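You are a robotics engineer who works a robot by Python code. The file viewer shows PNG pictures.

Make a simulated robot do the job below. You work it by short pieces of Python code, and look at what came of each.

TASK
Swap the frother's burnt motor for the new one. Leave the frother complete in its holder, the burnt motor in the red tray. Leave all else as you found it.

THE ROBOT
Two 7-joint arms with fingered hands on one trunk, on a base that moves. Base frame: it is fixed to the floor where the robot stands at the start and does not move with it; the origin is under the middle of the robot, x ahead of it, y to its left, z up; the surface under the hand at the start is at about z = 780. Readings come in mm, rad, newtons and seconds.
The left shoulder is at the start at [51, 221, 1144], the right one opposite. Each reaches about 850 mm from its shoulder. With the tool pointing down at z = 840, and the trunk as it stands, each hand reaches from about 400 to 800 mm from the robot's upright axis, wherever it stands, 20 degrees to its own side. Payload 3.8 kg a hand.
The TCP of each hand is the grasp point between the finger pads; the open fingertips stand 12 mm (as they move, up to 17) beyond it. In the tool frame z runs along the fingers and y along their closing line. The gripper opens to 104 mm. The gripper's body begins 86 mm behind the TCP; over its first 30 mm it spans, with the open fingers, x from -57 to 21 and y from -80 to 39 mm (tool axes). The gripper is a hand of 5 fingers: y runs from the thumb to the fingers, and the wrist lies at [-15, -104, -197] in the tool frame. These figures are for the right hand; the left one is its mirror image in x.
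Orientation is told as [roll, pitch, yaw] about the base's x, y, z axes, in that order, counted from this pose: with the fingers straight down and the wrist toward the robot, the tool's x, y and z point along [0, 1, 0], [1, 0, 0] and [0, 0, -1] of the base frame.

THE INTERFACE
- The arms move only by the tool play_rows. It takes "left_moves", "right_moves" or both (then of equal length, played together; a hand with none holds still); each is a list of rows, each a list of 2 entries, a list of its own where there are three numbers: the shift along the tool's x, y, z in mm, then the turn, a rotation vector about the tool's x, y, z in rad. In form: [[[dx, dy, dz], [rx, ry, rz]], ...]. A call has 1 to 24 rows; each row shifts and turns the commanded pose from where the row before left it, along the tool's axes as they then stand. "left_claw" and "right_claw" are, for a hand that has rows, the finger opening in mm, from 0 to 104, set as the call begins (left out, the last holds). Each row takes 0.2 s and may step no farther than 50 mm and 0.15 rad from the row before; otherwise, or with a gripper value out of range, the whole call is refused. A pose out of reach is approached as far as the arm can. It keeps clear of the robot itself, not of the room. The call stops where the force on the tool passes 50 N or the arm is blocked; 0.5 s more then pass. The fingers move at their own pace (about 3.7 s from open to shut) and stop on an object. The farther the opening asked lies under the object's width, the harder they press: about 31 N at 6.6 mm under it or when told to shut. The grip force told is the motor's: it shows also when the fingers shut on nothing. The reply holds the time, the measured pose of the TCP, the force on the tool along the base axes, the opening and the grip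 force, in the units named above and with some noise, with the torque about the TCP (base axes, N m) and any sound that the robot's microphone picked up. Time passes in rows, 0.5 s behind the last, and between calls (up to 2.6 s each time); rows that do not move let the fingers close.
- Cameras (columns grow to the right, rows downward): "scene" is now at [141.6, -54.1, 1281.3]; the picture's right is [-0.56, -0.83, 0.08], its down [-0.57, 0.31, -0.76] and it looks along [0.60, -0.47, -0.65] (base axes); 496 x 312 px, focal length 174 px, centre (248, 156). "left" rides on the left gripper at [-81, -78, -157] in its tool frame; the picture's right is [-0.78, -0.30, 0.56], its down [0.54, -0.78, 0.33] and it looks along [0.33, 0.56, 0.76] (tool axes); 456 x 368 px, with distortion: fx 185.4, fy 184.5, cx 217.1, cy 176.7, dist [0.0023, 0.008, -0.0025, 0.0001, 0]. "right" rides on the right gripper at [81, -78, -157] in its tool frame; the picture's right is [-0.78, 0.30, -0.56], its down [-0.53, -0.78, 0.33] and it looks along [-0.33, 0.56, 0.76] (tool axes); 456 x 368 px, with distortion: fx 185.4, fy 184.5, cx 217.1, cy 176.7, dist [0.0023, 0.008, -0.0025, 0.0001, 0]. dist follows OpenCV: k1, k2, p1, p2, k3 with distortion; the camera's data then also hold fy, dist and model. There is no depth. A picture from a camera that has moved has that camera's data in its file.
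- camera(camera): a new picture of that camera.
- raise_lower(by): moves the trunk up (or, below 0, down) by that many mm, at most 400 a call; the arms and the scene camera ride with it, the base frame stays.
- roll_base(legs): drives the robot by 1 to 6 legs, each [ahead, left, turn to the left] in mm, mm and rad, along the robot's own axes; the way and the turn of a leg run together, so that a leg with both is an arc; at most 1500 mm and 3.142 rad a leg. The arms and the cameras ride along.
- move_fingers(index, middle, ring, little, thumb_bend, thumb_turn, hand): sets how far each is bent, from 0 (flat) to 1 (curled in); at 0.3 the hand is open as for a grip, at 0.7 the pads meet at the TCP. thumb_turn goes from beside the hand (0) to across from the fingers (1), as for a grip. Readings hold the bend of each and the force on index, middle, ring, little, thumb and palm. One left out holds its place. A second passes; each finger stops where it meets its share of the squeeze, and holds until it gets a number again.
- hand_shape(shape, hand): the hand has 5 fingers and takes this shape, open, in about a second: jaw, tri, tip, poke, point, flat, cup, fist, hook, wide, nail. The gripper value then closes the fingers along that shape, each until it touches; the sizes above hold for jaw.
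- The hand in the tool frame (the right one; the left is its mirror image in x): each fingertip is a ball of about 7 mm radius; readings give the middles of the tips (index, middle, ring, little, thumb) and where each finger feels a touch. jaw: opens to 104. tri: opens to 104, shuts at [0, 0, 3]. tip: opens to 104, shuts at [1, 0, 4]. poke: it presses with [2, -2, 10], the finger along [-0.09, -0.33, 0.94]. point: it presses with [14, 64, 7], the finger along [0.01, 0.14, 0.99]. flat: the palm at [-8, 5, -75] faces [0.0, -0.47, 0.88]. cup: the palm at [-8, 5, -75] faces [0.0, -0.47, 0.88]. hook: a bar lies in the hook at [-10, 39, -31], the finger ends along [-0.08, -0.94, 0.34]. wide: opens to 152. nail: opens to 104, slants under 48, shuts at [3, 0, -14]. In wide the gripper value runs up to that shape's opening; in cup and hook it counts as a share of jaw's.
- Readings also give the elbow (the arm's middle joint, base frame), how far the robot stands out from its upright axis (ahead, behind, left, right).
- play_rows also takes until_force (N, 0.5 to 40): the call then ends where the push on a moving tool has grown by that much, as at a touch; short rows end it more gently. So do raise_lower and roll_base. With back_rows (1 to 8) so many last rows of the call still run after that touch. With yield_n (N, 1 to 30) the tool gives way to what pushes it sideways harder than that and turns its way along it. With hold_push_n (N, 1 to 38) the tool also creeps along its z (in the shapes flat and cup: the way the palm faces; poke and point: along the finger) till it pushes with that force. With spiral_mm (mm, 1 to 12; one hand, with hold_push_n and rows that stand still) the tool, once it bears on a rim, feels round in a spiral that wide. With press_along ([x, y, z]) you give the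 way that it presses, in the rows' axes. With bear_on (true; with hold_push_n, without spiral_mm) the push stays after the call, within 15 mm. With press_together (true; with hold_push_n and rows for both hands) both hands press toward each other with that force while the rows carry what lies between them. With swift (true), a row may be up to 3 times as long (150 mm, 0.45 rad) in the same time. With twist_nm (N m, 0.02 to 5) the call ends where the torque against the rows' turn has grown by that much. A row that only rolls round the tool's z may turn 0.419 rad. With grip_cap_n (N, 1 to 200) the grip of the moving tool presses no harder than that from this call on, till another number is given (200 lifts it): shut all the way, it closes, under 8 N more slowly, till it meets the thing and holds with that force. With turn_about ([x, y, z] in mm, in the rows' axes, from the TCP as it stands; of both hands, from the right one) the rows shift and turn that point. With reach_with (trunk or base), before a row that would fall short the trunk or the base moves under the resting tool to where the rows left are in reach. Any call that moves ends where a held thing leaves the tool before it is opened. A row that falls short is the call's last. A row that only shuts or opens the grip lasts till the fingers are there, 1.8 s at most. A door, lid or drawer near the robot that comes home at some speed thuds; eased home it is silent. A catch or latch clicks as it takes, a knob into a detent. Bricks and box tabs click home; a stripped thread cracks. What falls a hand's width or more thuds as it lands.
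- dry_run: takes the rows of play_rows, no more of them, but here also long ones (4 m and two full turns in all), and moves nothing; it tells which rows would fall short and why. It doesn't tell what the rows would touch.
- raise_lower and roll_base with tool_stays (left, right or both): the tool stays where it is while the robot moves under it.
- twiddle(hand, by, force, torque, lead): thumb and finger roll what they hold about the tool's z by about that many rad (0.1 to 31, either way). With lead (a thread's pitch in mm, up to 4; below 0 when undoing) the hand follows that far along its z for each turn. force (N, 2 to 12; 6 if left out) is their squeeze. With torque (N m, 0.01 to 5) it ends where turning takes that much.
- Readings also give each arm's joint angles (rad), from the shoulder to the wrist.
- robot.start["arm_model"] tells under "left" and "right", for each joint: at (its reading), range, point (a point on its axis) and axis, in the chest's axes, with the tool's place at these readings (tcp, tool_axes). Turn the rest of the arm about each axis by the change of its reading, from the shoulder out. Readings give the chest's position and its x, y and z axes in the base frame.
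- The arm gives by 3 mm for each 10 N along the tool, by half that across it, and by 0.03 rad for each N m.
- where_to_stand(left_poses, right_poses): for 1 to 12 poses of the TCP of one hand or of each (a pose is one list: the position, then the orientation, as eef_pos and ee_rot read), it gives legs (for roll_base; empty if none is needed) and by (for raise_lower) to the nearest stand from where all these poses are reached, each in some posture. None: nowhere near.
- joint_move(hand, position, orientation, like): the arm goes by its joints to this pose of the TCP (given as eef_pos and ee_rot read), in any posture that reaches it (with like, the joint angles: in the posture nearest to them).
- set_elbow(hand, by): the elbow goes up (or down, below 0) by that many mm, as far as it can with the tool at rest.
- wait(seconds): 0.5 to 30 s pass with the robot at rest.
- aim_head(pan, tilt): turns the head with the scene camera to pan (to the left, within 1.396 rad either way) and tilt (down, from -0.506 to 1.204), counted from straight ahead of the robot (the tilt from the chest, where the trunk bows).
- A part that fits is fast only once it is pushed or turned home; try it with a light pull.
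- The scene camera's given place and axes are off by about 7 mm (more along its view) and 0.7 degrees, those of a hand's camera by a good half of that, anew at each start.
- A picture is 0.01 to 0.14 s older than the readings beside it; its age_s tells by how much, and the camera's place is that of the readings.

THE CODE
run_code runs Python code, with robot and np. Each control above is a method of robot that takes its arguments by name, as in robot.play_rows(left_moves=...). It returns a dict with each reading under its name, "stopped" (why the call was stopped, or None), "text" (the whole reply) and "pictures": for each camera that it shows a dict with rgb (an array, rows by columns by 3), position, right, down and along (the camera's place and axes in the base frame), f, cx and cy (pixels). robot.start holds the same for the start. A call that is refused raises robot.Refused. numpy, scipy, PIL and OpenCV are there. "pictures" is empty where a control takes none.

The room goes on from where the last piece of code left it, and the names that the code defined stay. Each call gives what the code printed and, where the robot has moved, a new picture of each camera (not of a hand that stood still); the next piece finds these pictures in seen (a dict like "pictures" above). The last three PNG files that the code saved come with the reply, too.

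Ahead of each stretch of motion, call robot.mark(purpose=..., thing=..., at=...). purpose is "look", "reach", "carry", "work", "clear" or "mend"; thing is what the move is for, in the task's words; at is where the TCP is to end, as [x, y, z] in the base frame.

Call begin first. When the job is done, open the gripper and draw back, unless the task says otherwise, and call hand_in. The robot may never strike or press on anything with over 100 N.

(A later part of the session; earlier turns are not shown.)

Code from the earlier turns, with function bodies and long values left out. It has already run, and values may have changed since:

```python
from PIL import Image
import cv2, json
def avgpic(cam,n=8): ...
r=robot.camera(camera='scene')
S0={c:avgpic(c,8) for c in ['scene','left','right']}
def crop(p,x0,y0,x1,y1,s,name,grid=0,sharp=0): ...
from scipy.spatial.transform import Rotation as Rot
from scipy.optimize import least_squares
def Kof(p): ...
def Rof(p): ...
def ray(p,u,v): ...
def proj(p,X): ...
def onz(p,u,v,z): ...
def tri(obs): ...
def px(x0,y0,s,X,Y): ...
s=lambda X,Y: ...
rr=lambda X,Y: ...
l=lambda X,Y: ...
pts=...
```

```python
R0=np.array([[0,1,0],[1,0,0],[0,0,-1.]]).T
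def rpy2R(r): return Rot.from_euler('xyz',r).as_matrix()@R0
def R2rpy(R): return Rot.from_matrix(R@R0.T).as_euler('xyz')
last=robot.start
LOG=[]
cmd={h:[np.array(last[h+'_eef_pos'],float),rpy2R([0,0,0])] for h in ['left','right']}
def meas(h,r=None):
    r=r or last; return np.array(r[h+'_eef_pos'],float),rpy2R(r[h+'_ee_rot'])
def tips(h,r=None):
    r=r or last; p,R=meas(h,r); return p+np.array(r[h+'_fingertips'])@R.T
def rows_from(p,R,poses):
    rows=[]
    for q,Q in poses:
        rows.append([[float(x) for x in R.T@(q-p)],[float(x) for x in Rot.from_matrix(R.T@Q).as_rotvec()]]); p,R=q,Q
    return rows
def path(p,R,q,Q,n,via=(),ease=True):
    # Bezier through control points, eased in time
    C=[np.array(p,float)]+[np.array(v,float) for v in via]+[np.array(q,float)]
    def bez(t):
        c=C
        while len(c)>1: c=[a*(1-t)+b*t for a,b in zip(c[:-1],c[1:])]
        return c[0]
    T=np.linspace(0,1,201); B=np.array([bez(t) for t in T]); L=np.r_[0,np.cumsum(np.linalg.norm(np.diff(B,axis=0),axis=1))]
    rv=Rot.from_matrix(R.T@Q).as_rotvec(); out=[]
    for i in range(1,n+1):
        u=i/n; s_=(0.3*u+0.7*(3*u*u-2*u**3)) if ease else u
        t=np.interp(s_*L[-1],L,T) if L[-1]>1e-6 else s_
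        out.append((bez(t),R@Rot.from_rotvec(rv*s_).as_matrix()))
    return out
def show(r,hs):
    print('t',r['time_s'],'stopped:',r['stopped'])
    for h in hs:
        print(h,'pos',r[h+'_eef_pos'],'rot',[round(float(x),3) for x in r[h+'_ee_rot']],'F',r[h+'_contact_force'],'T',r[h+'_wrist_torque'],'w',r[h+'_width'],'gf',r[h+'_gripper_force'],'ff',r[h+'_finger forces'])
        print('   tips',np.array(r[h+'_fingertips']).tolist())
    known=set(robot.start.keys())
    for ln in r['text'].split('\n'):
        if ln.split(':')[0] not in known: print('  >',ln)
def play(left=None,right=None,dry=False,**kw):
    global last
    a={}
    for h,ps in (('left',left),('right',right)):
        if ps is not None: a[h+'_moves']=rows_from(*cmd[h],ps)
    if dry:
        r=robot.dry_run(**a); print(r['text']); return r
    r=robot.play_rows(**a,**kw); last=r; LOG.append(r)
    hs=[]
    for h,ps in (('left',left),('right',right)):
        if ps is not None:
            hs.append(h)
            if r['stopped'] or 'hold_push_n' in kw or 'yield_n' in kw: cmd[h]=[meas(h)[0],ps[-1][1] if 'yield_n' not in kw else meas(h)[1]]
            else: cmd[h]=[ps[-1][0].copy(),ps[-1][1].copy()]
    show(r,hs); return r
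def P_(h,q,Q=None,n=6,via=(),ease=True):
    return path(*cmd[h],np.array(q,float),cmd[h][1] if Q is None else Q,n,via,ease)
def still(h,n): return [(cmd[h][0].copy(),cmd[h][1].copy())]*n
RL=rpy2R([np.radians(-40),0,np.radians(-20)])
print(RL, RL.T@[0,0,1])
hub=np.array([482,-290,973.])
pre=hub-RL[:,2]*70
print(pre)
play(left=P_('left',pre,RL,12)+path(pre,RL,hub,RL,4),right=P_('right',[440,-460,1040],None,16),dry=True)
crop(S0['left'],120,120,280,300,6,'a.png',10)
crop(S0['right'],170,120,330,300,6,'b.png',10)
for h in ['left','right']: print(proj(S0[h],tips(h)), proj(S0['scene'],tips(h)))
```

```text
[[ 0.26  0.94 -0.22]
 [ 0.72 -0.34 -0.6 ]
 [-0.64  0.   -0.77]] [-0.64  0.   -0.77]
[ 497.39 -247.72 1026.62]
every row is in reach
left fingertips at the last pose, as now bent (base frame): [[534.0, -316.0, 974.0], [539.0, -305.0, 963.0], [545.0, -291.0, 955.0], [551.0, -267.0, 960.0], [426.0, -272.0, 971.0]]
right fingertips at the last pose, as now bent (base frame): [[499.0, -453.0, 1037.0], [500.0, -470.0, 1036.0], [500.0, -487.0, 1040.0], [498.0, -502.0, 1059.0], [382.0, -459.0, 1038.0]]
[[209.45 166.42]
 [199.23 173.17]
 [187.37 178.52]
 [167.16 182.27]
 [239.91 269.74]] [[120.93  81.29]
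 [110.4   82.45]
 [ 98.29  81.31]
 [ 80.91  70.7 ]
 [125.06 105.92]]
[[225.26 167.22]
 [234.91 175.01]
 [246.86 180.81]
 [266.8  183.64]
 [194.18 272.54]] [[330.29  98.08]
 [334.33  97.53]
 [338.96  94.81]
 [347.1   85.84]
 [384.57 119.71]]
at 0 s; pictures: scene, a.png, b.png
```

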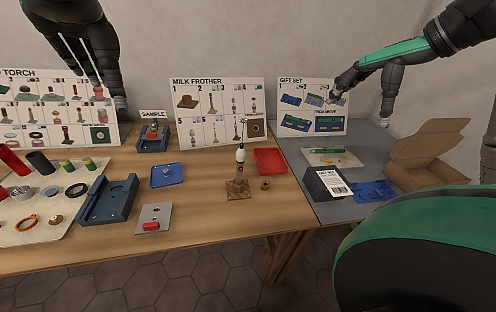

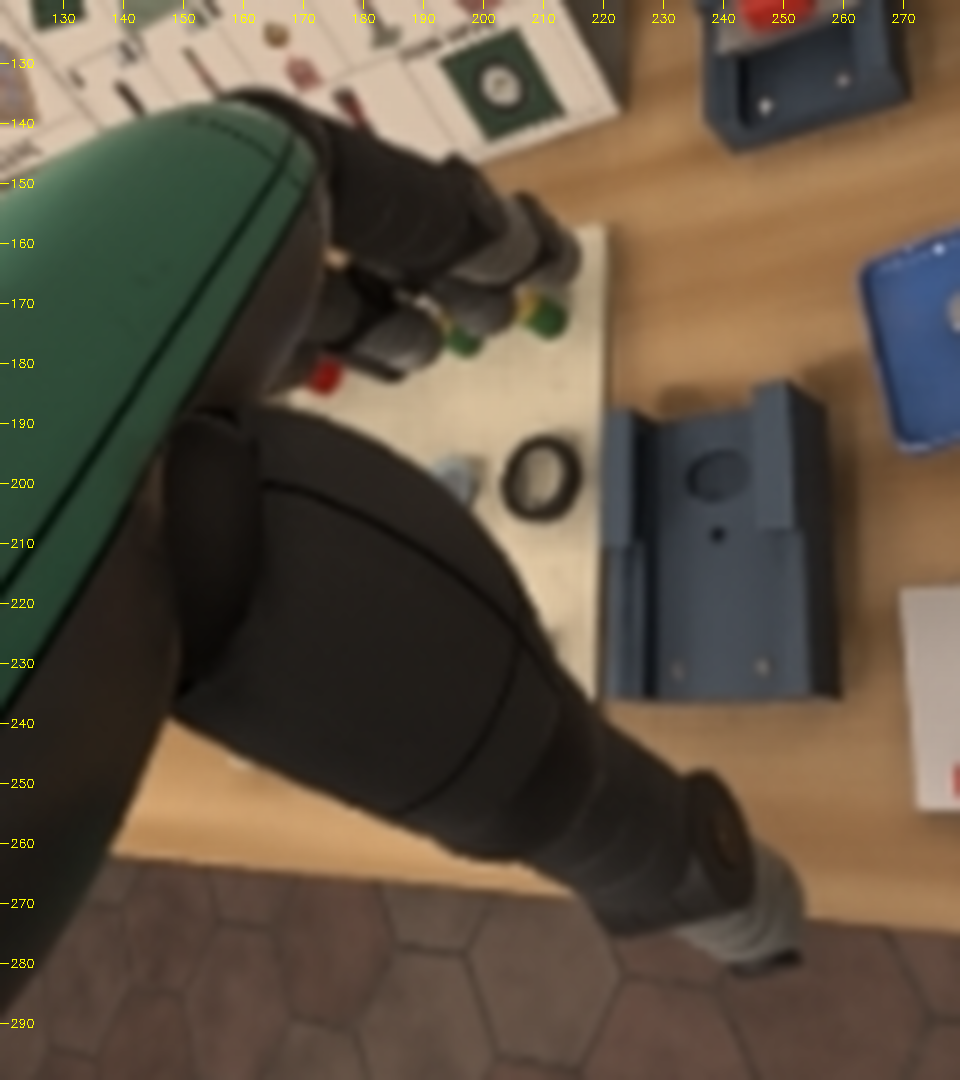

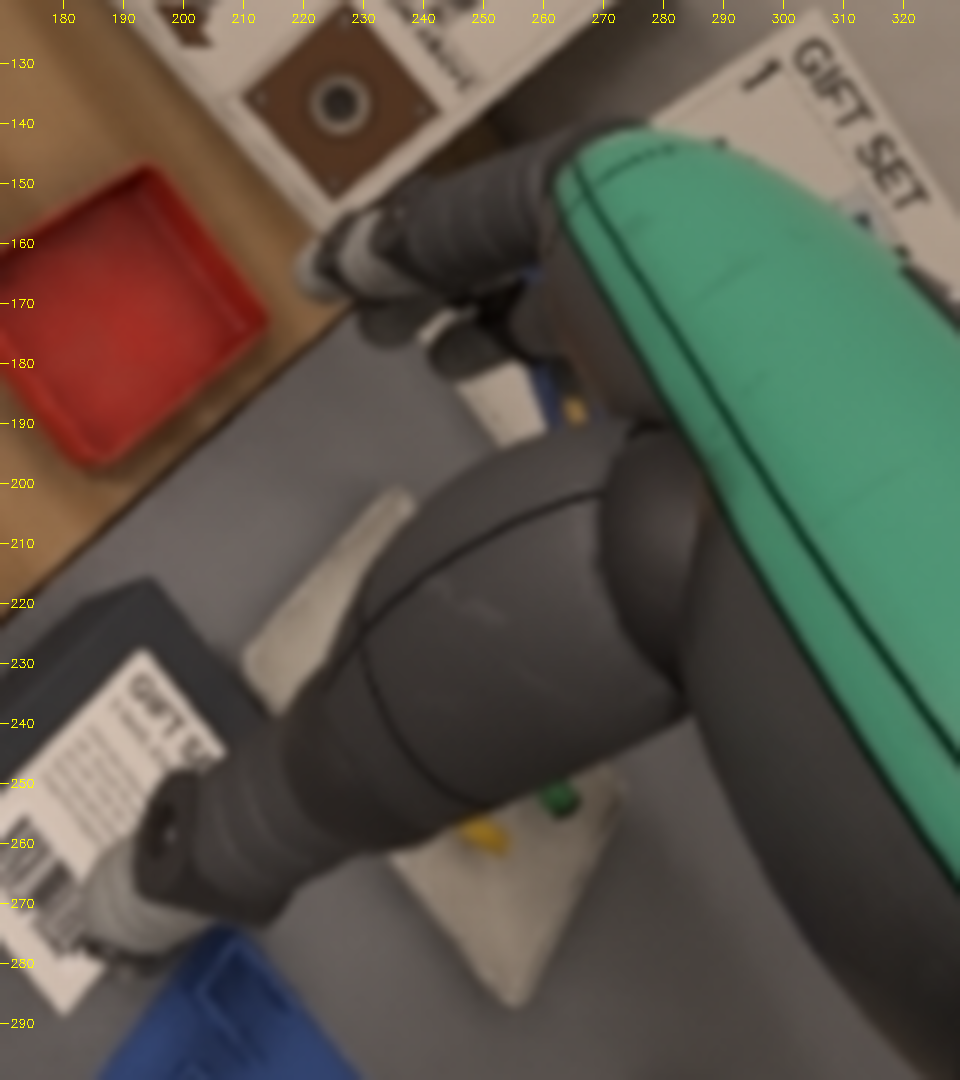

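```python
pre=hub-RL[:,2]*80
robot.mark(purpose='reach',thing="frother's whisk",at=[float(x) for x in hub])
r=robot.hand_shape(shape='tip',hand='left'); last=r; show(r,['left']); print(r['left_bend'])
r=robot.hand_shape(shape='tri',hand='right'); last=r; show(r,['right']); print(r['right_bend'])
r=play(left=P_('left',pre,RL,12,via=[hub-RL[:,2]*170]),right=P_('right',[450,-440,1030],None,12),left_claw=40,right_claw=60)
def snap(cams=('scene','left','right'),n=6):
    D={c:avgpic(c,n) for c in cams}; D['r']=last; return D
S0['r']=robot.start
S1=snap()
crop(S1['left'],0,0,456,368,2.5,'a.png',20)
crop(S1['right'],0,0,456,368,2.5,'b.png',20)
print(r['text'])
```

```text
t 0.9 stopped: None
left pos [494.7, -48.6, 1160.3] rot [-0.002, 0.001, 0.002] F [1.1, -0.3, -0.2] T [0.01, -0.01, 0.0] w 103.2 gf 0.2 ff [0.1, 0.0, 0.0, 0.0, 0.0, 0.1]
   tips [[-1.1, 58.0, 2.5], [8.7, -3.3, -42.1], [25.3, -8.0, -50.1], [36.8, -8.9, -56.2], [0.6, -58.8, 2.2]]
[0.31, 0.9, 0.92, 0.92, 0.3, 0.97]
t 1.8 stopped: None
right pos [294.0, -444.2, 1142.8] rot [-0.001, 0.0, 0.0] F [0.0, -0.2, -0.5] T [-0.03, -0.05, 0.02] w 102.2 gf 0.0 ff [0.1, 0.0, 0.0, 0.1, 0.1, 0.1]
   tips [[8.4, 58.1, 3.4], [-8.7, 59.9, 3.1], [-25.7, -8.0, -50.7], [-36.8, -8.4, -54.4], [-0.5, -59.0, 1.4]]
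[0.31, 0.3, 0.92, 0.92, 0.3, 0.97]
t 4.7 stopped: None
left pos [500.2, -242.9, 1034.7] rot [-0.701, -0.002, -0.348] F [0.7, 0.1, -0.4] T [-0.01, 0.03, -0.02] w 38.8 gf 0.0 ff [0.1, 0.0, 0.1, 0.1, 0.1, 0.0]
   tips [[0.2, 26.3, 4.6], [9.1, -3.3, -47.1], [25.2, -7.4, -54.5], [36.5, -8.3, -62.6], [-0.4, -28.1, 2.7]]
right pos [451.9, -440.0, 1030.0] rot [-0.001, 0.002, 0.0] F [0.4, 0.0, 0.5] T [-0.01, 0.03, 0.02] w 58.8 gf 0.1 ff [0.0, 0.0, 0.0, 0.0, 0.0, 0.0]
   tips [[9.3, 35.9, 4.9], [-9.2, 37.0, 3.9], [-25.4, -6.4, -55.5], [-36.4, -8.1, -61.3], [-0.8, -36.5, 2.8]]
  > left joints allow a turn about the tool's z of: [1.745, -1.396]
  > right joints allow a turn about the tool's z of: [2.967, -2.967]
time_s: 4.7
left_eef_pos: [500.2, -242.9, 1034.7]
left_ee_rot: [-0.701, -0.002, -0.348]
left_contact_force: [0.7, 0.1, -0.4]
left_wrist_torque: [-0.01, 0.03, -0.02]
left_width: 38.8
left_gripper_force: 0.0
left_shape: tip
left_bend: [0.55, 0.93, 0.95, 0.96, 0.55, 1.0]
left_finger forces: [0.1, 0.0, 0.1, 0.1, 0.1, 0.0]
left_fingertips: [[0.2, 26.3, 4.6], [9.1, -3.3, -47.1], [25.2, -7.4, -54.5], [36.5, -8.3, -62.6], [-0.4, -28.1, 2.7]]
left_joint angles: [1.429, 0.075, -1.154, 1.491, 1.012, -1.033, 1.211]
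left_elbow: [334.9, 217.4, 1068.8]
right_eef_pos: [451.9, -440.0, 1030.0]
right_ee_rot: [-0.001, 0.002, 0.0]
right_contact_force: [0.4, 0.0, 0.5]
right_wrist_torque: [-0.01, 0.03, 0.02]
right_width: 58.8
right_gripper_force: 0.1
right_shape: tri
right_bend: [0.47, 0.47, 0.95, 0.96, 0.48, 1.0]
right_finger forces: [0.0, 0.0, 0.0, 0.0, 0.0, 0.0]
right_fingertips: [[9.3, 35.9, 4.9], [-9.2, 37.0, 3.9], [-25.4, -6.4, -55.5], [-36.4, -8.1, -61.3], [-0.8, -36.5, 2.8]]
right_joint angles: [-0.307, 1.342, 0.836, 2.004, 1.36, -1.37, 0.264]
right_elbow: [48.1, -507.4, 1090.6]
left joints allow a turn about the tool's z of: [1.745, -1.396]
right joints allow a turn about the tool's z of: [2.967, -2.967]
trunk travel left (down, up): [-222.0, 234.0]
robot x, y, heading: [1.8, 4.5, 0.005]
stands out: [564.0, 316.0, 295.0, 575.0]
chest position: [12.6, 0.2, 1148.5]
chest axes: [[0.9894, 0.0, -0.1454], [0.0, 1.0, 0.0001], [0.1454, -0.0001, 0.9894]]
head pan, tilt: [-0.599, 0.585]
at 5 s; pictures: scene, right, left, a.png, b.png
```

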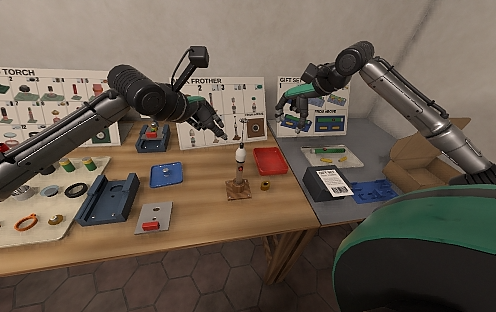

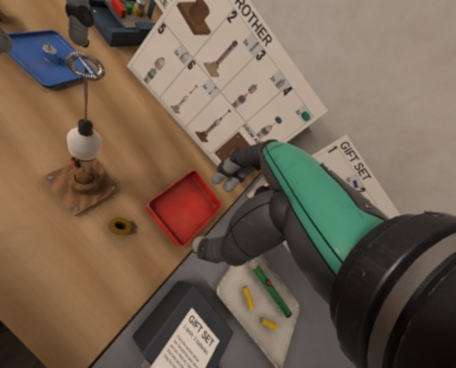

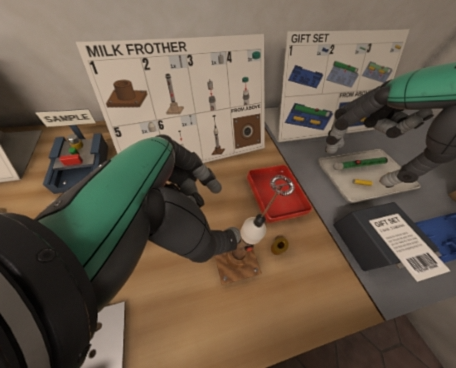

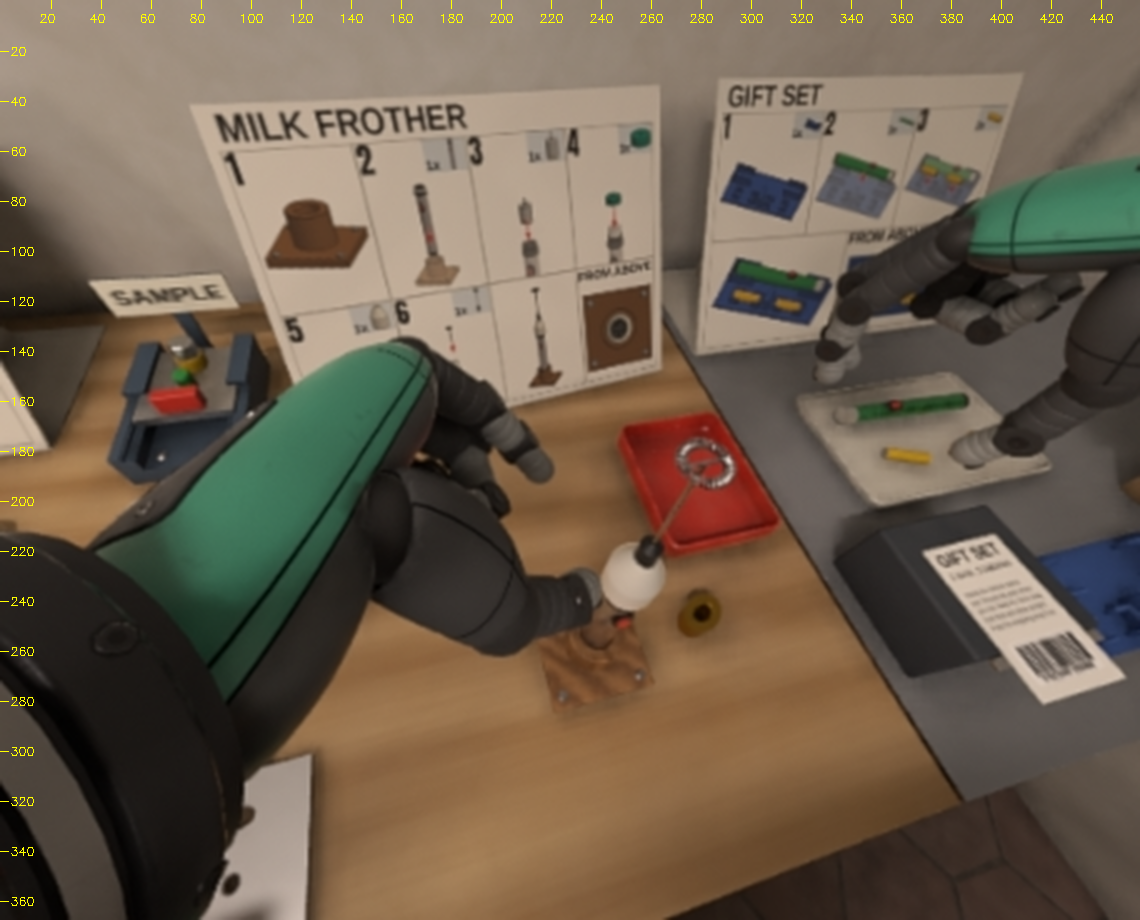

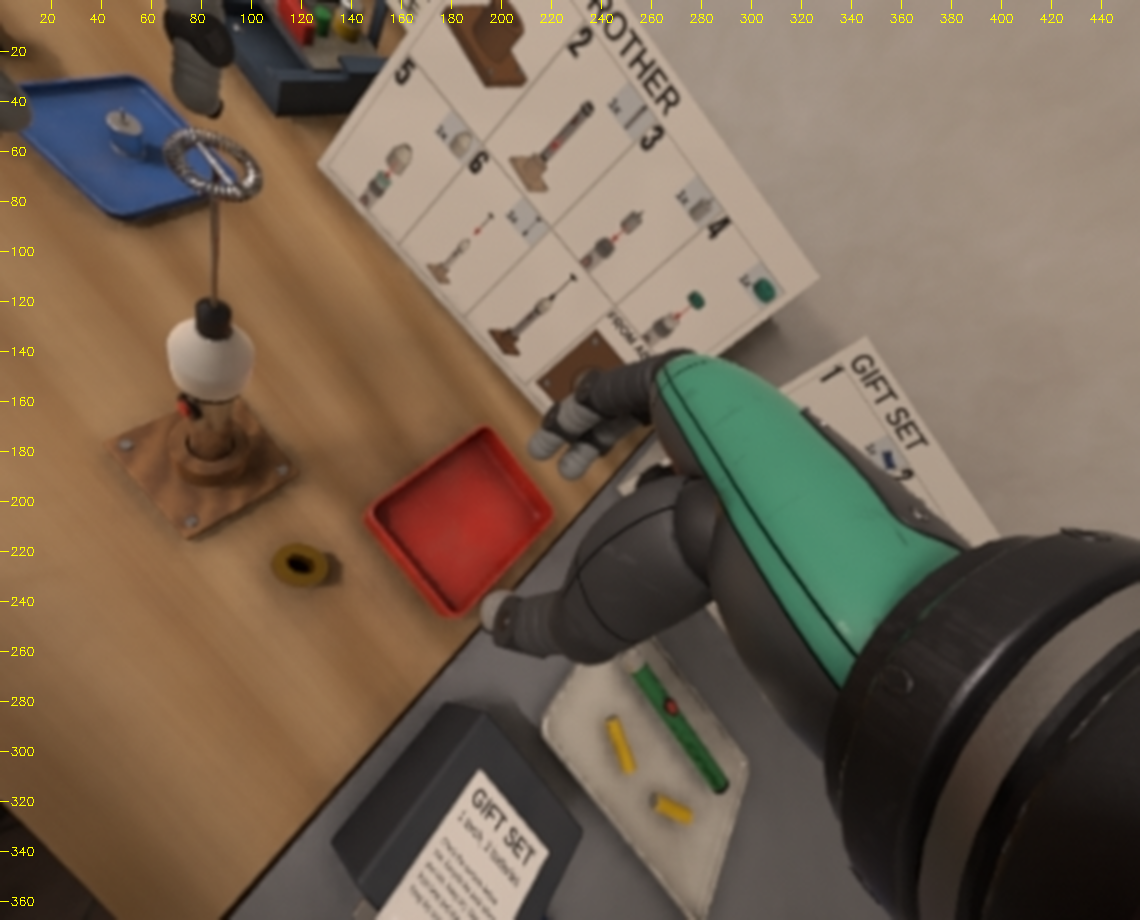

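```python
def cropm(p,x0,y0,x1,y1,s,name,circles=(),curves=(),grid=10,sharp=0.5,gain=1.0):
    a=p['rgb'][y0:y1,x0:x1]
    if gain!=1: a=(255*(a/255.)**(1/gain)).astype(np.uint8)
    a=cv2.resize(a,None,fx=s,fy=s,interpolation=cv2.INTER_CUBIC)
    if sharp:
        b=cv2.GaussianBlur(a,(0,0),s*1.0); a=cv2.addWeighted(a,1+sharp,b,-sharp,0)
    a=np.ascontiguousarray(a)
    def T(uv): return ((np.array(uv)-[x0,y0]+0.5)*s)
    for C in curves:
        uv=T(np.atleast_2d(proj(p,C)))
        for q in uv: cv2.circle(a,(int(q[0]),int(q[1])),1,(0,255,255),-1)
    for X,rad in circles:
        d=np.array(X)-p['position']; d/=np.linalg.norm(d); e=np.cross(d,[0,0,1]); e/=np.linalg.norm(e); f=np.cross(d,e)
        t=np.linspace(0,2*np.pi,24,endpoint=False)
        uv=T(proj(p,np.vstack([np.array(X)+rad*(np.outer(np.cos(t),e)+np.outer(np.sin(t),f)),X])))
        for q in uv: cv2.circle(a,(int(q[0]),int(q[1])),1,(0,255,0),-1)
    if grid:
        for x in range((x0//grid+1)*grid,x1,grid):
            X=int((x-x0+0.5)*s); cv2.line(a,(X,0),(X,8),(255,255,0),1); cv2.putText(a,str(x),(X-12,22),0,0.4,(255,255,0),1)
        for y in range((y0//grid+1)*grid,y1,grid):
            Y=int((y-y0+0.5)*s); cv2.line(a,(0,Y),(8,Y),(255,255,0),1); cv2.putText(a,str(y),(10,Y+4),0,0.4,(255,255,0),1)
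    if name: Image.fromarray(a).save(name)
    return a
alltips=lambda r:[(t,7) for h in ['left','right'] for t in tips(h,r)]
_=cropm(S1['left'],190,165,310,290,9,'a.png',alltips(last),gain=1.3)
_=cropm(S1['right'],0,20,130,180,8,'b.png',alltips(last),gain=1.3)
_=cropm(S1['left'],310,120,420,200,9,'c.png',alltips(last),gain=1.3)
for S in [S0,S1]:
    for h in ['left','right']:
        p,R=meas(h,S['r']); print(h,R.T@(S[h]['position']-p), Rot.from_matrix(R.T@Rof(S[h])).as_rotvec()*1000)
    print(S['scene']['position'],S['scene']['along']*100)
for i in range(3):
    q=robot.camera(camera='left'); print(q['pictures']['left']['position'],q['pictures']['left']['along']*100, q.keys())
```

```text
left [ -81.16  -79.38 -157.28] [ -675.99  -672.76 -2503.69]
right [  80.74  -77.3  -156.88] [-672.19  673.68 2506.03]
[ 141.6  -54.1 1281.3] [ 60.16 -47.01 -64.58]
left [ -79.5   -79.68 -159.36] [ -673.4   -671.77 -2508.17]
right [  80.74  -80.01 -155.82] [-670.78  673.28 2507.61]
[ 141.9  -54.1 1280.6] [ 60.11 -47.01 -64.62]
[ 439.3 -176.1 1207.6] [ 44.31 -41.16 -79.64] dict_keys(['stopped', 'text', 'taken', 'pictures'])
[ 439.3 -176.1 1207.6] [ 44.31 -41.16 -79.64] dict_keys(['stopped', 'text', 'taken', 'pictures'])
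[ 439.3 -176.1 1207.6] [ 44.31 -41.16 -79.64] dict_keys(['stopped', 'text', 'taken', 'pictures'])
at 5 s; pictures: a.png, b.png, c.png
```

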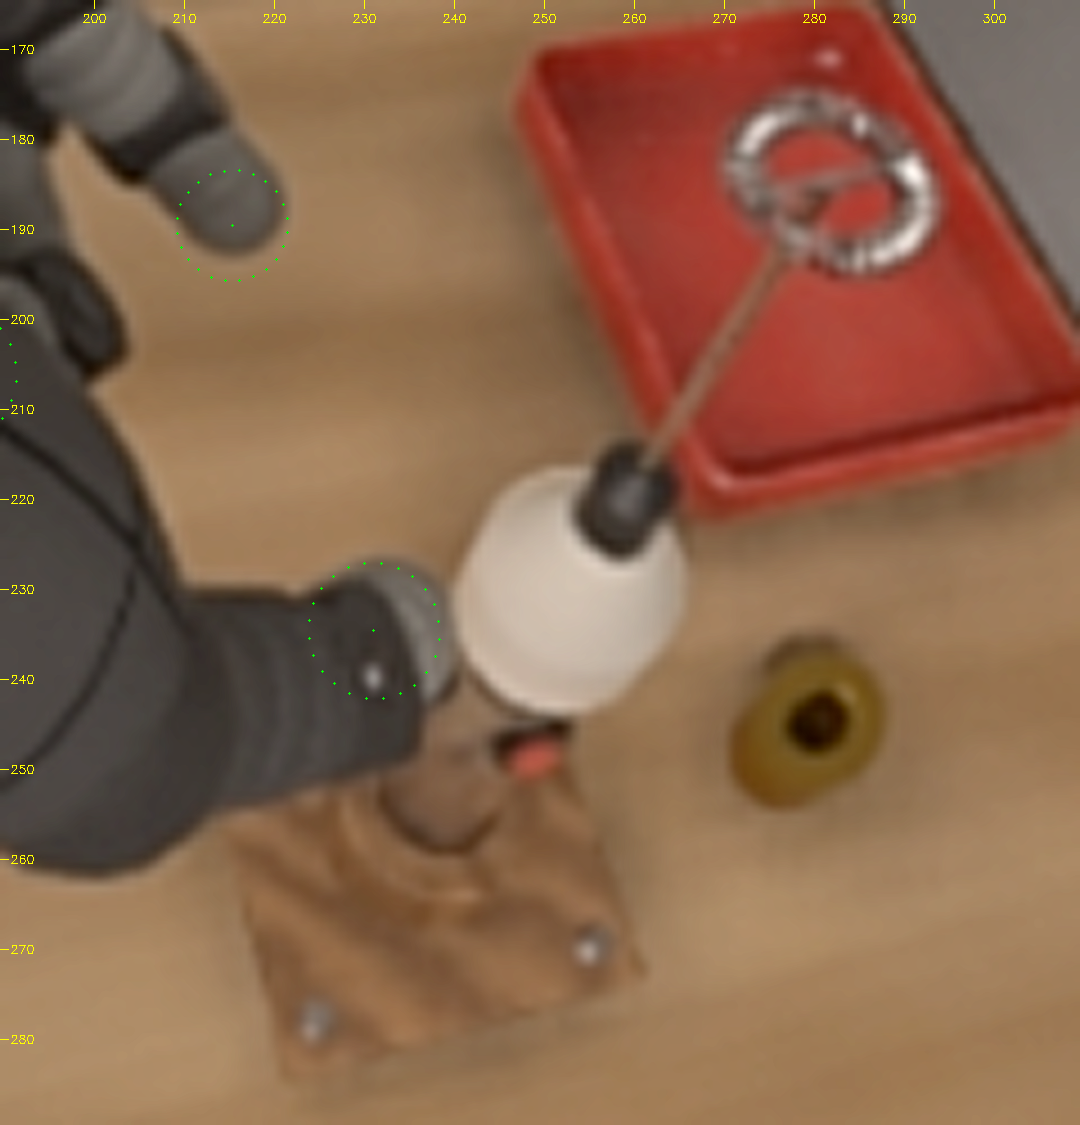

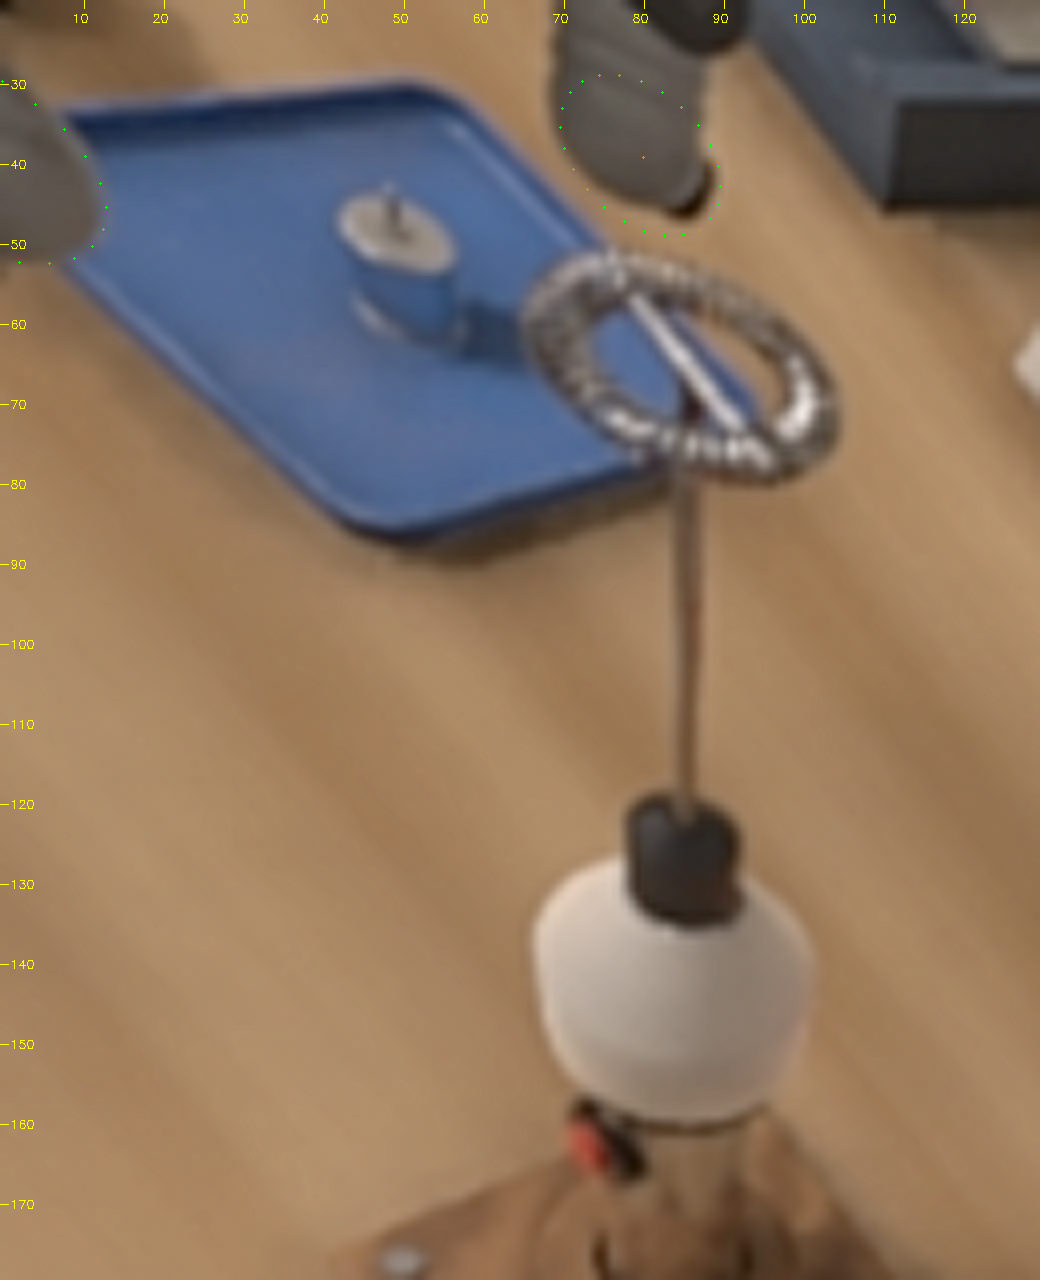

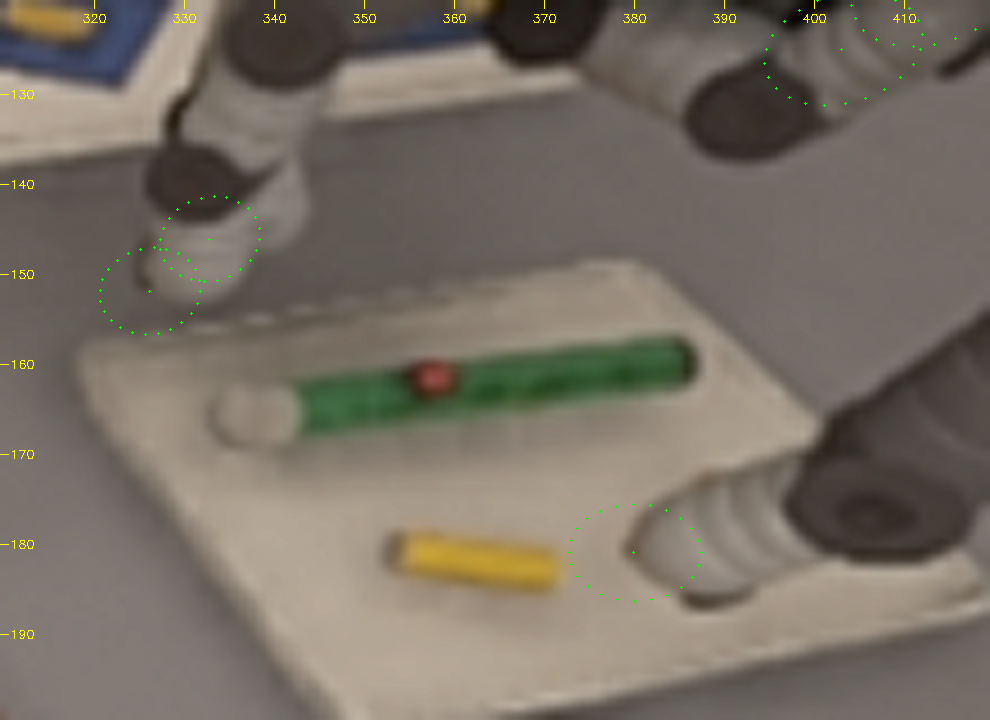

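```python
# board plane
BL=onz(S0['scene'],180,149.5,775); BR=onz(S0['scene'],266.5,139,775)
TR=tri([(S0['scene'],263,76.5),(S0['right'],290.5,102.5),(S1['right'],327.5,110),(S1['left'],263.5,33.5)])[0]
print(BL,BR,TR)
e1=(BR-BL)/np.linalg.norm(BR-BL); e2=TR-BR; e2-=e1*(e2@e1); Hh=np.linalg.norm(e2); e2/=Hh; print(Hh,np.linalg.norm(BR-BL))
def rect(p,O,e1,e2,W,H,res=1.0):
    u,v=np.meshgrid(np.arange(0,W,res),np.arange(0,H,res))
    X=O+u.reshape(-1,1)*e1+v.reshape(-1,1)*e2
    uv=proj(p,X).reshape(u.shape+(2,)).astype(np.float32)
    return cv2.remap(p['rgb'],uv[...,0],uv[...,1],cv2.INTER_CUBIC,borderValue=0)
views={'s0':S0['scene'],'l0':S0['left'],'r0':S0['right'],'l1':S1['left'],'r1':S1['right'],'s1':S1['scene']}
OB=BL+e2*(Hh+20)-e1*20
RB={k:rect(p,OB,e1,-e2,470,350) for k,p in views.items()}
L=list(RB.values())
Image.fromarray(np.vstack([np.hstack(L[:3]),np.hstack(L[3:])])).save('a.png')
OT=np.array([800,50,775.])
RT={k:rect(p,OT,np.array([0,-1.,0]),np.array([-1.,0,0]),800,600,1.6) for k,p in views.items()}
L=list(RT.values())
Image.fromarray(np.vstack([np.hstack(L[:3]),np.hstack(L[3:])])).save('b.png')
Image.fromarray(rect(views['l1'],OB,e1,-e2,470,350,0.4)).save('c.png')
```

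```text
[ 797.24 -178.19  775.  ] [ 679.45 -583.07  775.  ] [ 817.19 -622.94 1048.85]
309.1219035217373 421.6671200959708
at 5 s; pictures: a.png, b.png, c.png
```

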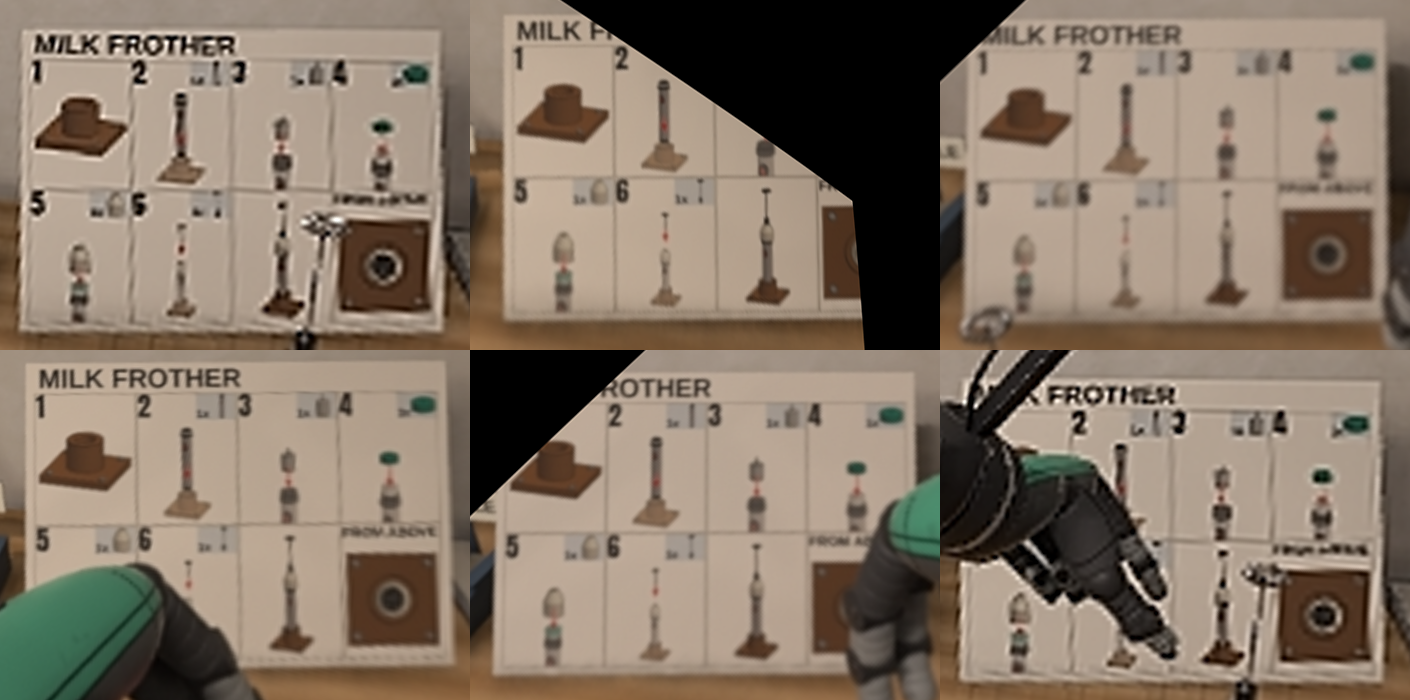

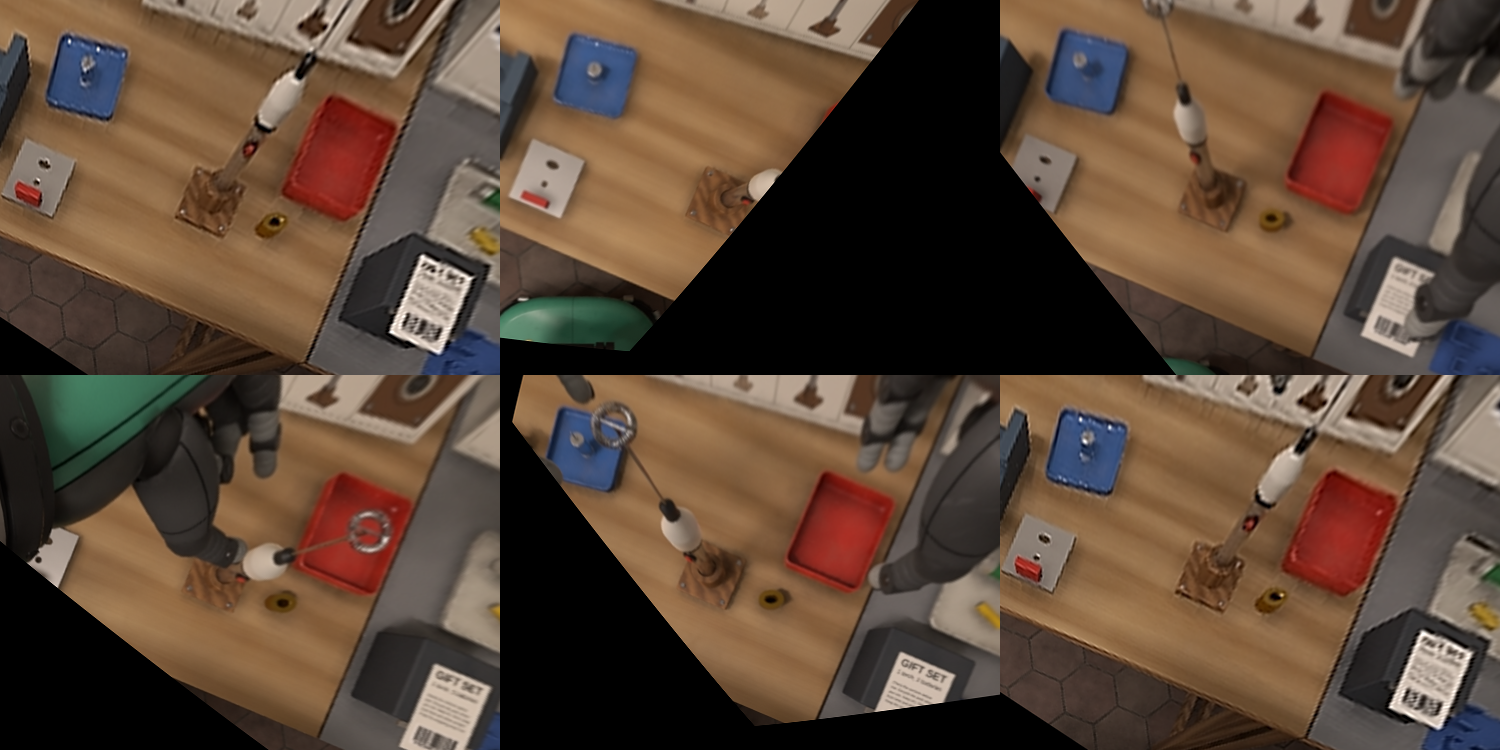

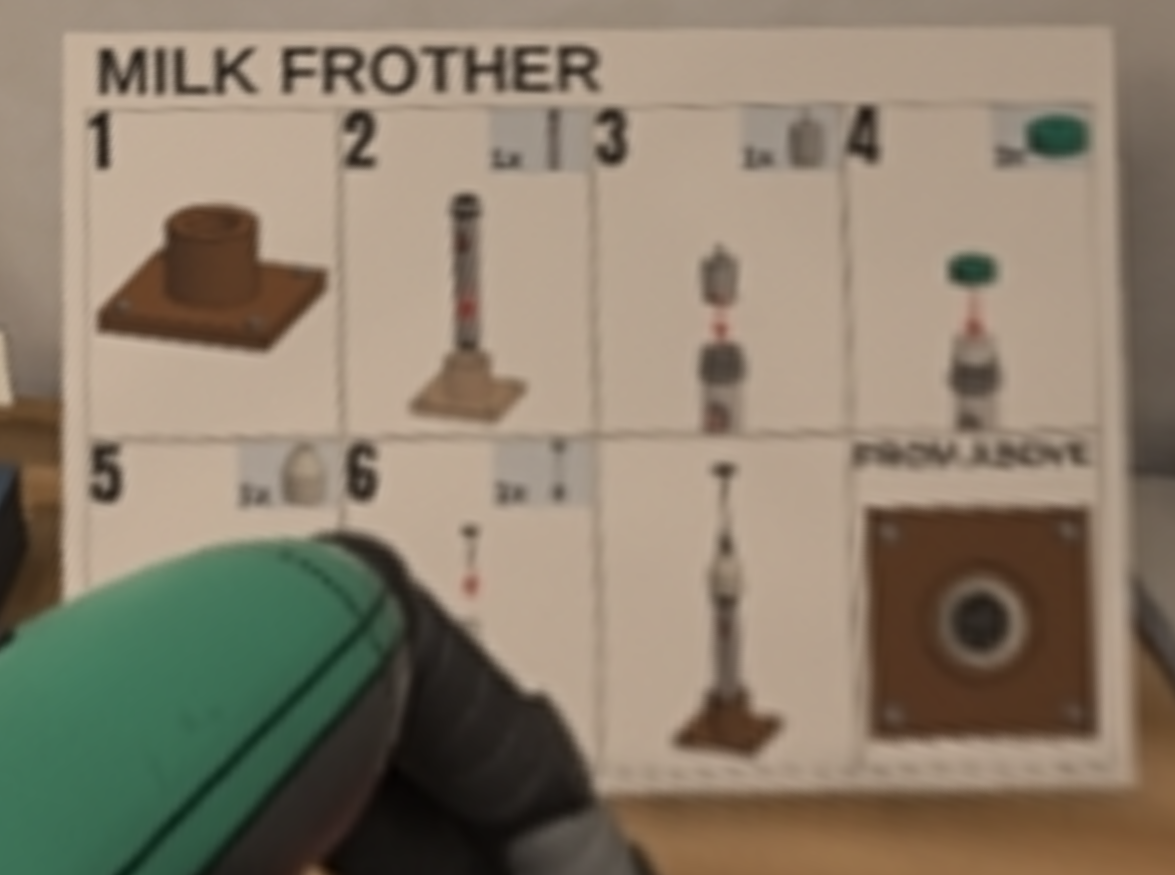

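```python
def gray(a): return cv2.GaussianBlur(cv2.cvtColor(a,cv2.COLOR_RGB2GRAY).astype(np.float32),(0,0),1.5)
def match(ref,img,c,hw,sr,thr=0.85):
    x,y=c; T=ref[y-hw:y+hw+1,x-hw:x+hw+1]
    x0=max(0,x-hw-sr);y0=max(0,y-hw-sr)
    I=img[y0:y+hw+sr+1,x0:x+hw+sr+1]
    M=cv2.matchTemplate(I,T,cv2.TM_CCOEFF_NORMED); _,mx,_,(i,j)=cv2.minMaxLoc(M)
    if mx<thr or i in(0,M.shape[1]-1) or j in (0,M.shape[0]-1): return None
    dx=0.5*(M[j,i-1]-M[j,i+1])/(M[j,i-1]-2*M[j,i]+M[j,i+1]); dy=0.5*(M[j-1,i]-M[j+1,i])/(M[j-1,i]-2*M[j,i]+M[j+1,i])
    return x0+i+dx+hw,y0+j+dy+hw,mx
BLM=[(44,64),(146,63),(246,62),(346,61),(45,197),(146,196),(85,118),(187,160),(186,94),(286,115),(286,158),(387,116),(387,158),(422,62),(122,196),(84,250),(84,285),(185,293),(286,290),(286,200),(386,255),(350,218),(350,292),(424,215),(424,292),(230,35),(150,35),(80,35)]
REFB=gray(RB['r0'])
OBS=[] # (view, landmark, u, v, sigma)
def board_obs(k,p,thr=0.88):
    g=gray(rect(p,OB,e1,-e2,470,350)); n=0
    for c in BLM:
        m=match(REFB,g,c,18,18,thr)
        if m:
            uv=proj(p,OB+e1*m[0]-e2*m[1]); OBS.append((k,'b%d_%d'%c,uv[0],uv[1],0.25)); n+=1
    return n
for k,p in views.items(): print(k,board_obs(k,p))
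def man(k,name,box,X,Y,sg=0.4): OBS.append((k,name)+px(*box,X,Y)+(sg,))
bs=(210,110,11);br=(85,60,8);bl=(250,130,6);bl1=(190,165,9);br1=(0,20,8);f25=(0,0,2.5)
for n,X,Y in [('FL',218,961),('FR',425,939),('BL',194,797),('BR',391,783),('ring',368,117),('stand',612,815),('button',338,652),('hub',348,394)]: man('s0',n,bs,X,Y)
for n,X,Y in [('FL',138,681),('FR',265,842),('BR',438,759),('ring',514,134),('stand',487,944),('button',316,568),('hub',424,377)]: man('r0',n,br,X,Y)
for n,X,Y in [('FL',911,496),('FR',1217,482),('BL',849,315),('button',1162,332),('motor',190,249)]: man('l0',n,bl,X,Y)
for n,X,Y in [('FL',317,1020),('FR',592,946),('ring',831,183),('stand',818,722),('button',534,758),('hub',625,499)]: man('l1',n,bl1,X,Y)
for n,X,Y in [('FL',402,1262),('ring',683,368),('button',587,1147),('hub',684,859),('motor',396,234)]: man('r1',n,br1,X,Y)
for n,X,Y in [('FR',191,521),('BR',282,469),('stand',299.5,564.5)]: man('r1',n,f25,X,Y)
man('s0','motor',(130,60,6),213,660); man('r0','motor',(60,0,5),185,303)
man('s0','hole1',(130,60,6),159,898); man('l0','hole1',(220,0,4.5),301,1019); 
man('s0','hole2',(130,60,6),147,951); man('l0','hole2',(220,0,4.5),307,1076); man('l1','hole2',f25,231,884)
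man('l1','pen',(310,120,9),434,379); man('r1','pen',f25,671,707)
man('l1','bat',(310,120,9),475,561); man('r1','bat',f25,621,745)
# fingertips with known place
KN=[]
def known(k,X,box,U,V,sg=1.5): KN.append((k,X)+px(*box,U,V)+(sg,))
tl=tips('left',S1['r']);tr=tips('right',S1['r'])
known('l1',tl[0],bl1,232,200);known('l1',tl[4],bl1,382,628)
known('r1',tl[0],br1,630,135);known('r1',tl[4],br1,15,165,2.5)
known('l1',tr[0],(310,120,9),200,262);known('l1',tr[4],(310,120,9),695,545)
known('r1',tr[0],f25,544,444);known('r1',tr[1],f25,573,464);known('r1',tr[4],f25,499,608)
cams={'s':0,'l':1,'r':2}
def corr(p,c,e=None):
    R=Rof(p); q=dict(p); t=np.array(c[:3]); w=np.array(c[3:6])
    if e is not None: t=t+e[:3]; w=w+e[3:6]
    R2=R@Rot.from_rotvec(w*1e-3).as_matrix()
    q['position']=np.array(p['position'])+R@t; q['right'],q['down'],q['along']=R2.T
    q['f']=p['f']*(1+c[6]*1e-2); q['fy']=p.get('fy',p['f'])*(1+c[6]*1e-2); q['cx']=p['cx']-0.5+c[7]; q['cy']=p['cy']-0.5+c[8]
    return q
def BA(sp=0.5,sr=1.0,verbose=True):
    global CC,EE,LM,V
    names=sorted({o[1] for o in OBS}); names=[n for n in names if len({o[0] for o in OBS if o[1]==n}-{'s1'})>=2]
    ob=[o for o in OBS if o[1] in names]; vk=list(views)
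    X0=np.array([tri([(views[o[0]],o[2],o[3]) for o in ob if o[1]==n])[0] for n in names])
    by={k:([names.index(o[1]) for o in ob if o[0]==k],np.array([o[2:] for o in ob if o[0]==k]).reshape(-1,3)) for k in vk}
    kn={k:(np.array([o[1] for o in KN if o[0]==k]),np.array([o[2:] for o in KN if o[0]==k])) for k in vk}
    nv=len(vk)
    def un(x): return x[:27].reshape(3,9),x[27:27+6*nv].reshape(nv,6),x[27+6*nv:].reshape(-1,3)
    pri=np.array([[4,4,7,8,8,8,.7,.7,.7],[2.5,2.5,4,5,5,5,.7,.7,.7],[2.5,2.5,4,5,5,5,.7,.7,.7]])
    def res(x,parts=False):
        C,E,X=un(x); out={}
        for i,k in enumerate(vk):
            q=corr(views[k],C[cams[k[0]]],E[i]); idx,U=by[k]
            if len(idx): out[k]=((np.atleast_2d(proj(q,X[idx]))-U[:,:2])/U[:,2:]).ravel()
            if len(kn[k][0]): out[k+'k']=((np.atleast_2d(proj(q,kn[k][0]))-kn[k][1][:,:2])/kn[k][1][:,2:]).ravel()
        out['c']=(C/pri).ravel(); out['e']=(E/np.array([sp]*3+[sr]*3)).ravel()
        return out if parts else np.concatenate(list(out.values()))
    sol=least_squares(res,np.r_[np.zeros(27+6*nv),X0.ravel()],loss='soft_l1',f_scale=2.0,x_scale='jac',max_nfev=40)
    CC,EE,X=un(sol.x); LM=dict(zip(names,X)); V={k:corr(views[k],CC[cams[k[0]]],EE[i]) for i,k in enumerate(vk)}
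    if verbose:
        print({k:round(float(np.sqrt(np.mean(v**2))),2) for k,v in res(sol.x,True).items()}); print(CC); print(EE)
        sd=np.sqrt(np.diag(np.linalg.inv(sol.jac.T@sol.jac)))[27+6*nv:].reshape(-1,3)
        for n,s_ in zip(names,sd):
            if not (n[0]=='b' and n[1].isdigit()): print(n,LM[n],s_)
BA()
```

```text
s0 24
l0 12
r0 28
l1 23
r1 22
s1 19
{'s0': 0.32, 'l0': 0.2, 'r0': 0.28, 'l1': 0.27, 'l1k': 0.66, 'r1': 0.22, 'r1k': 1.04, 's1': 0.31, 'c': 0.7, 'e': 0.27}
[[ 3.6  -3.46  3.56 10.48 -0.05 -7.73  0.25 -0.1  -0.  ]
 [-1.64  1.56  7.23 -5.3   1.76 -1.13  0.23  0.25 -0.08]
 [ 2.3   0.56 -1.05  0.47 -3.41 -5.1   0.23  0.33 -0.18]]
[[ 0.03 -0.06  0.02  0.12 -0.01 -0.16]
 [-0.02  0.08 -0.1   0.13  0.1   0.01]
 [-0.3   0.13  0.04 -0.52 -0.49  0.1 ]
 [-0.05 -0.02  0.19 -0.32 -0.03 -0.05]
 [ 0.4  -0.1  -0.05  0.54  0.35 -0.28]
 [ 0.02  0.01 -0.    0.02  0.01  0.05]]
BL [ 519.32 -273.72  791.83] [1.63 1.65 4.14]
BR [ 494.34 -334.68  789.76] [1.51 1.11 3.19]
FL [ 459.22 -248.45  790.24] [0.96 0.98 2.19]
FR [ 433.29 -308.61  789.95] [0.9  0.98 2.19]
bat [ 414.25 -723.6   792.31] [1.37 5.64 5.23]
button [ 463.78 -286.24  901.47] [0.77 0.74 1.53]
hole1 [532.35 -31.64 787.49] [2.03 1.74 3.96]
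hole2 [502.19 -20.19 790.68] [1.29 1.71 3.18]
hub [ 476.71 -291.83  982.17] [0.76 0.64 1.23]
motor [667.94 -96.92 809.58] [1.92 1.58 2.5 ]
pen [ 462.09 -762.71  810.64] [1.6  6.46 5.27]
ring [ 476.16 -291.64 1063.03] [0.72 0.61 0.93]
stand [ 435.88 -383.48  803.26] [0.98 1.13 2.41]
at 5 s; pictures: none, as the robot has not moved
```

```python
AX=np.array([476.4,-291.7])
def circ(c,z,r,n=28):
    t=np.linspace(0,2*np.pi,n,endpoint=False); return np.c_[c[0]+r*np.cos(t),c[1]+r*np.sin(t),np.full(n,z)]
def around(p,X,w,h,s,curves=(),circles=(),gain=1.3,grid=10):
    u,v=proj(p,X); H,W=p['rgb'].shape[:2]
    x0=int(np.clip(u-w/2,0,W-w)); y0=int(np.clip(v-h/2,0,H-h))
    print('box',(x0,y0,s))
    return cropm(p,x0,y0,x0+w,y0+h,s,None,circles,curves,gain=gain,grid=grid)
def sv(L,name): Image.fromarray(np.hstack(L)).save(name)
prof=[(990,5.3),(974,5.3),(950,16.5),(930,16.5),(921,15)]
cv=[circ(AX,z,r) for z,r in prof]
sv([around(V[k],[*AX,955],50,64,10,cv) for k in ['l1','r1','r0']],'a.png')
sv([around(V[k],[*AX,955],30,40,16,cv) for k in ['s0','s1','l0']],'b.png')
```

```text
box (228, 195, 10)
box (59, 107, 10)
box (109, 82, 10)
box (225, 132, 16)
box (225, 132, 16)
box (426, 143, 16)
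at 5 s; pictures: a.png, b.png
```

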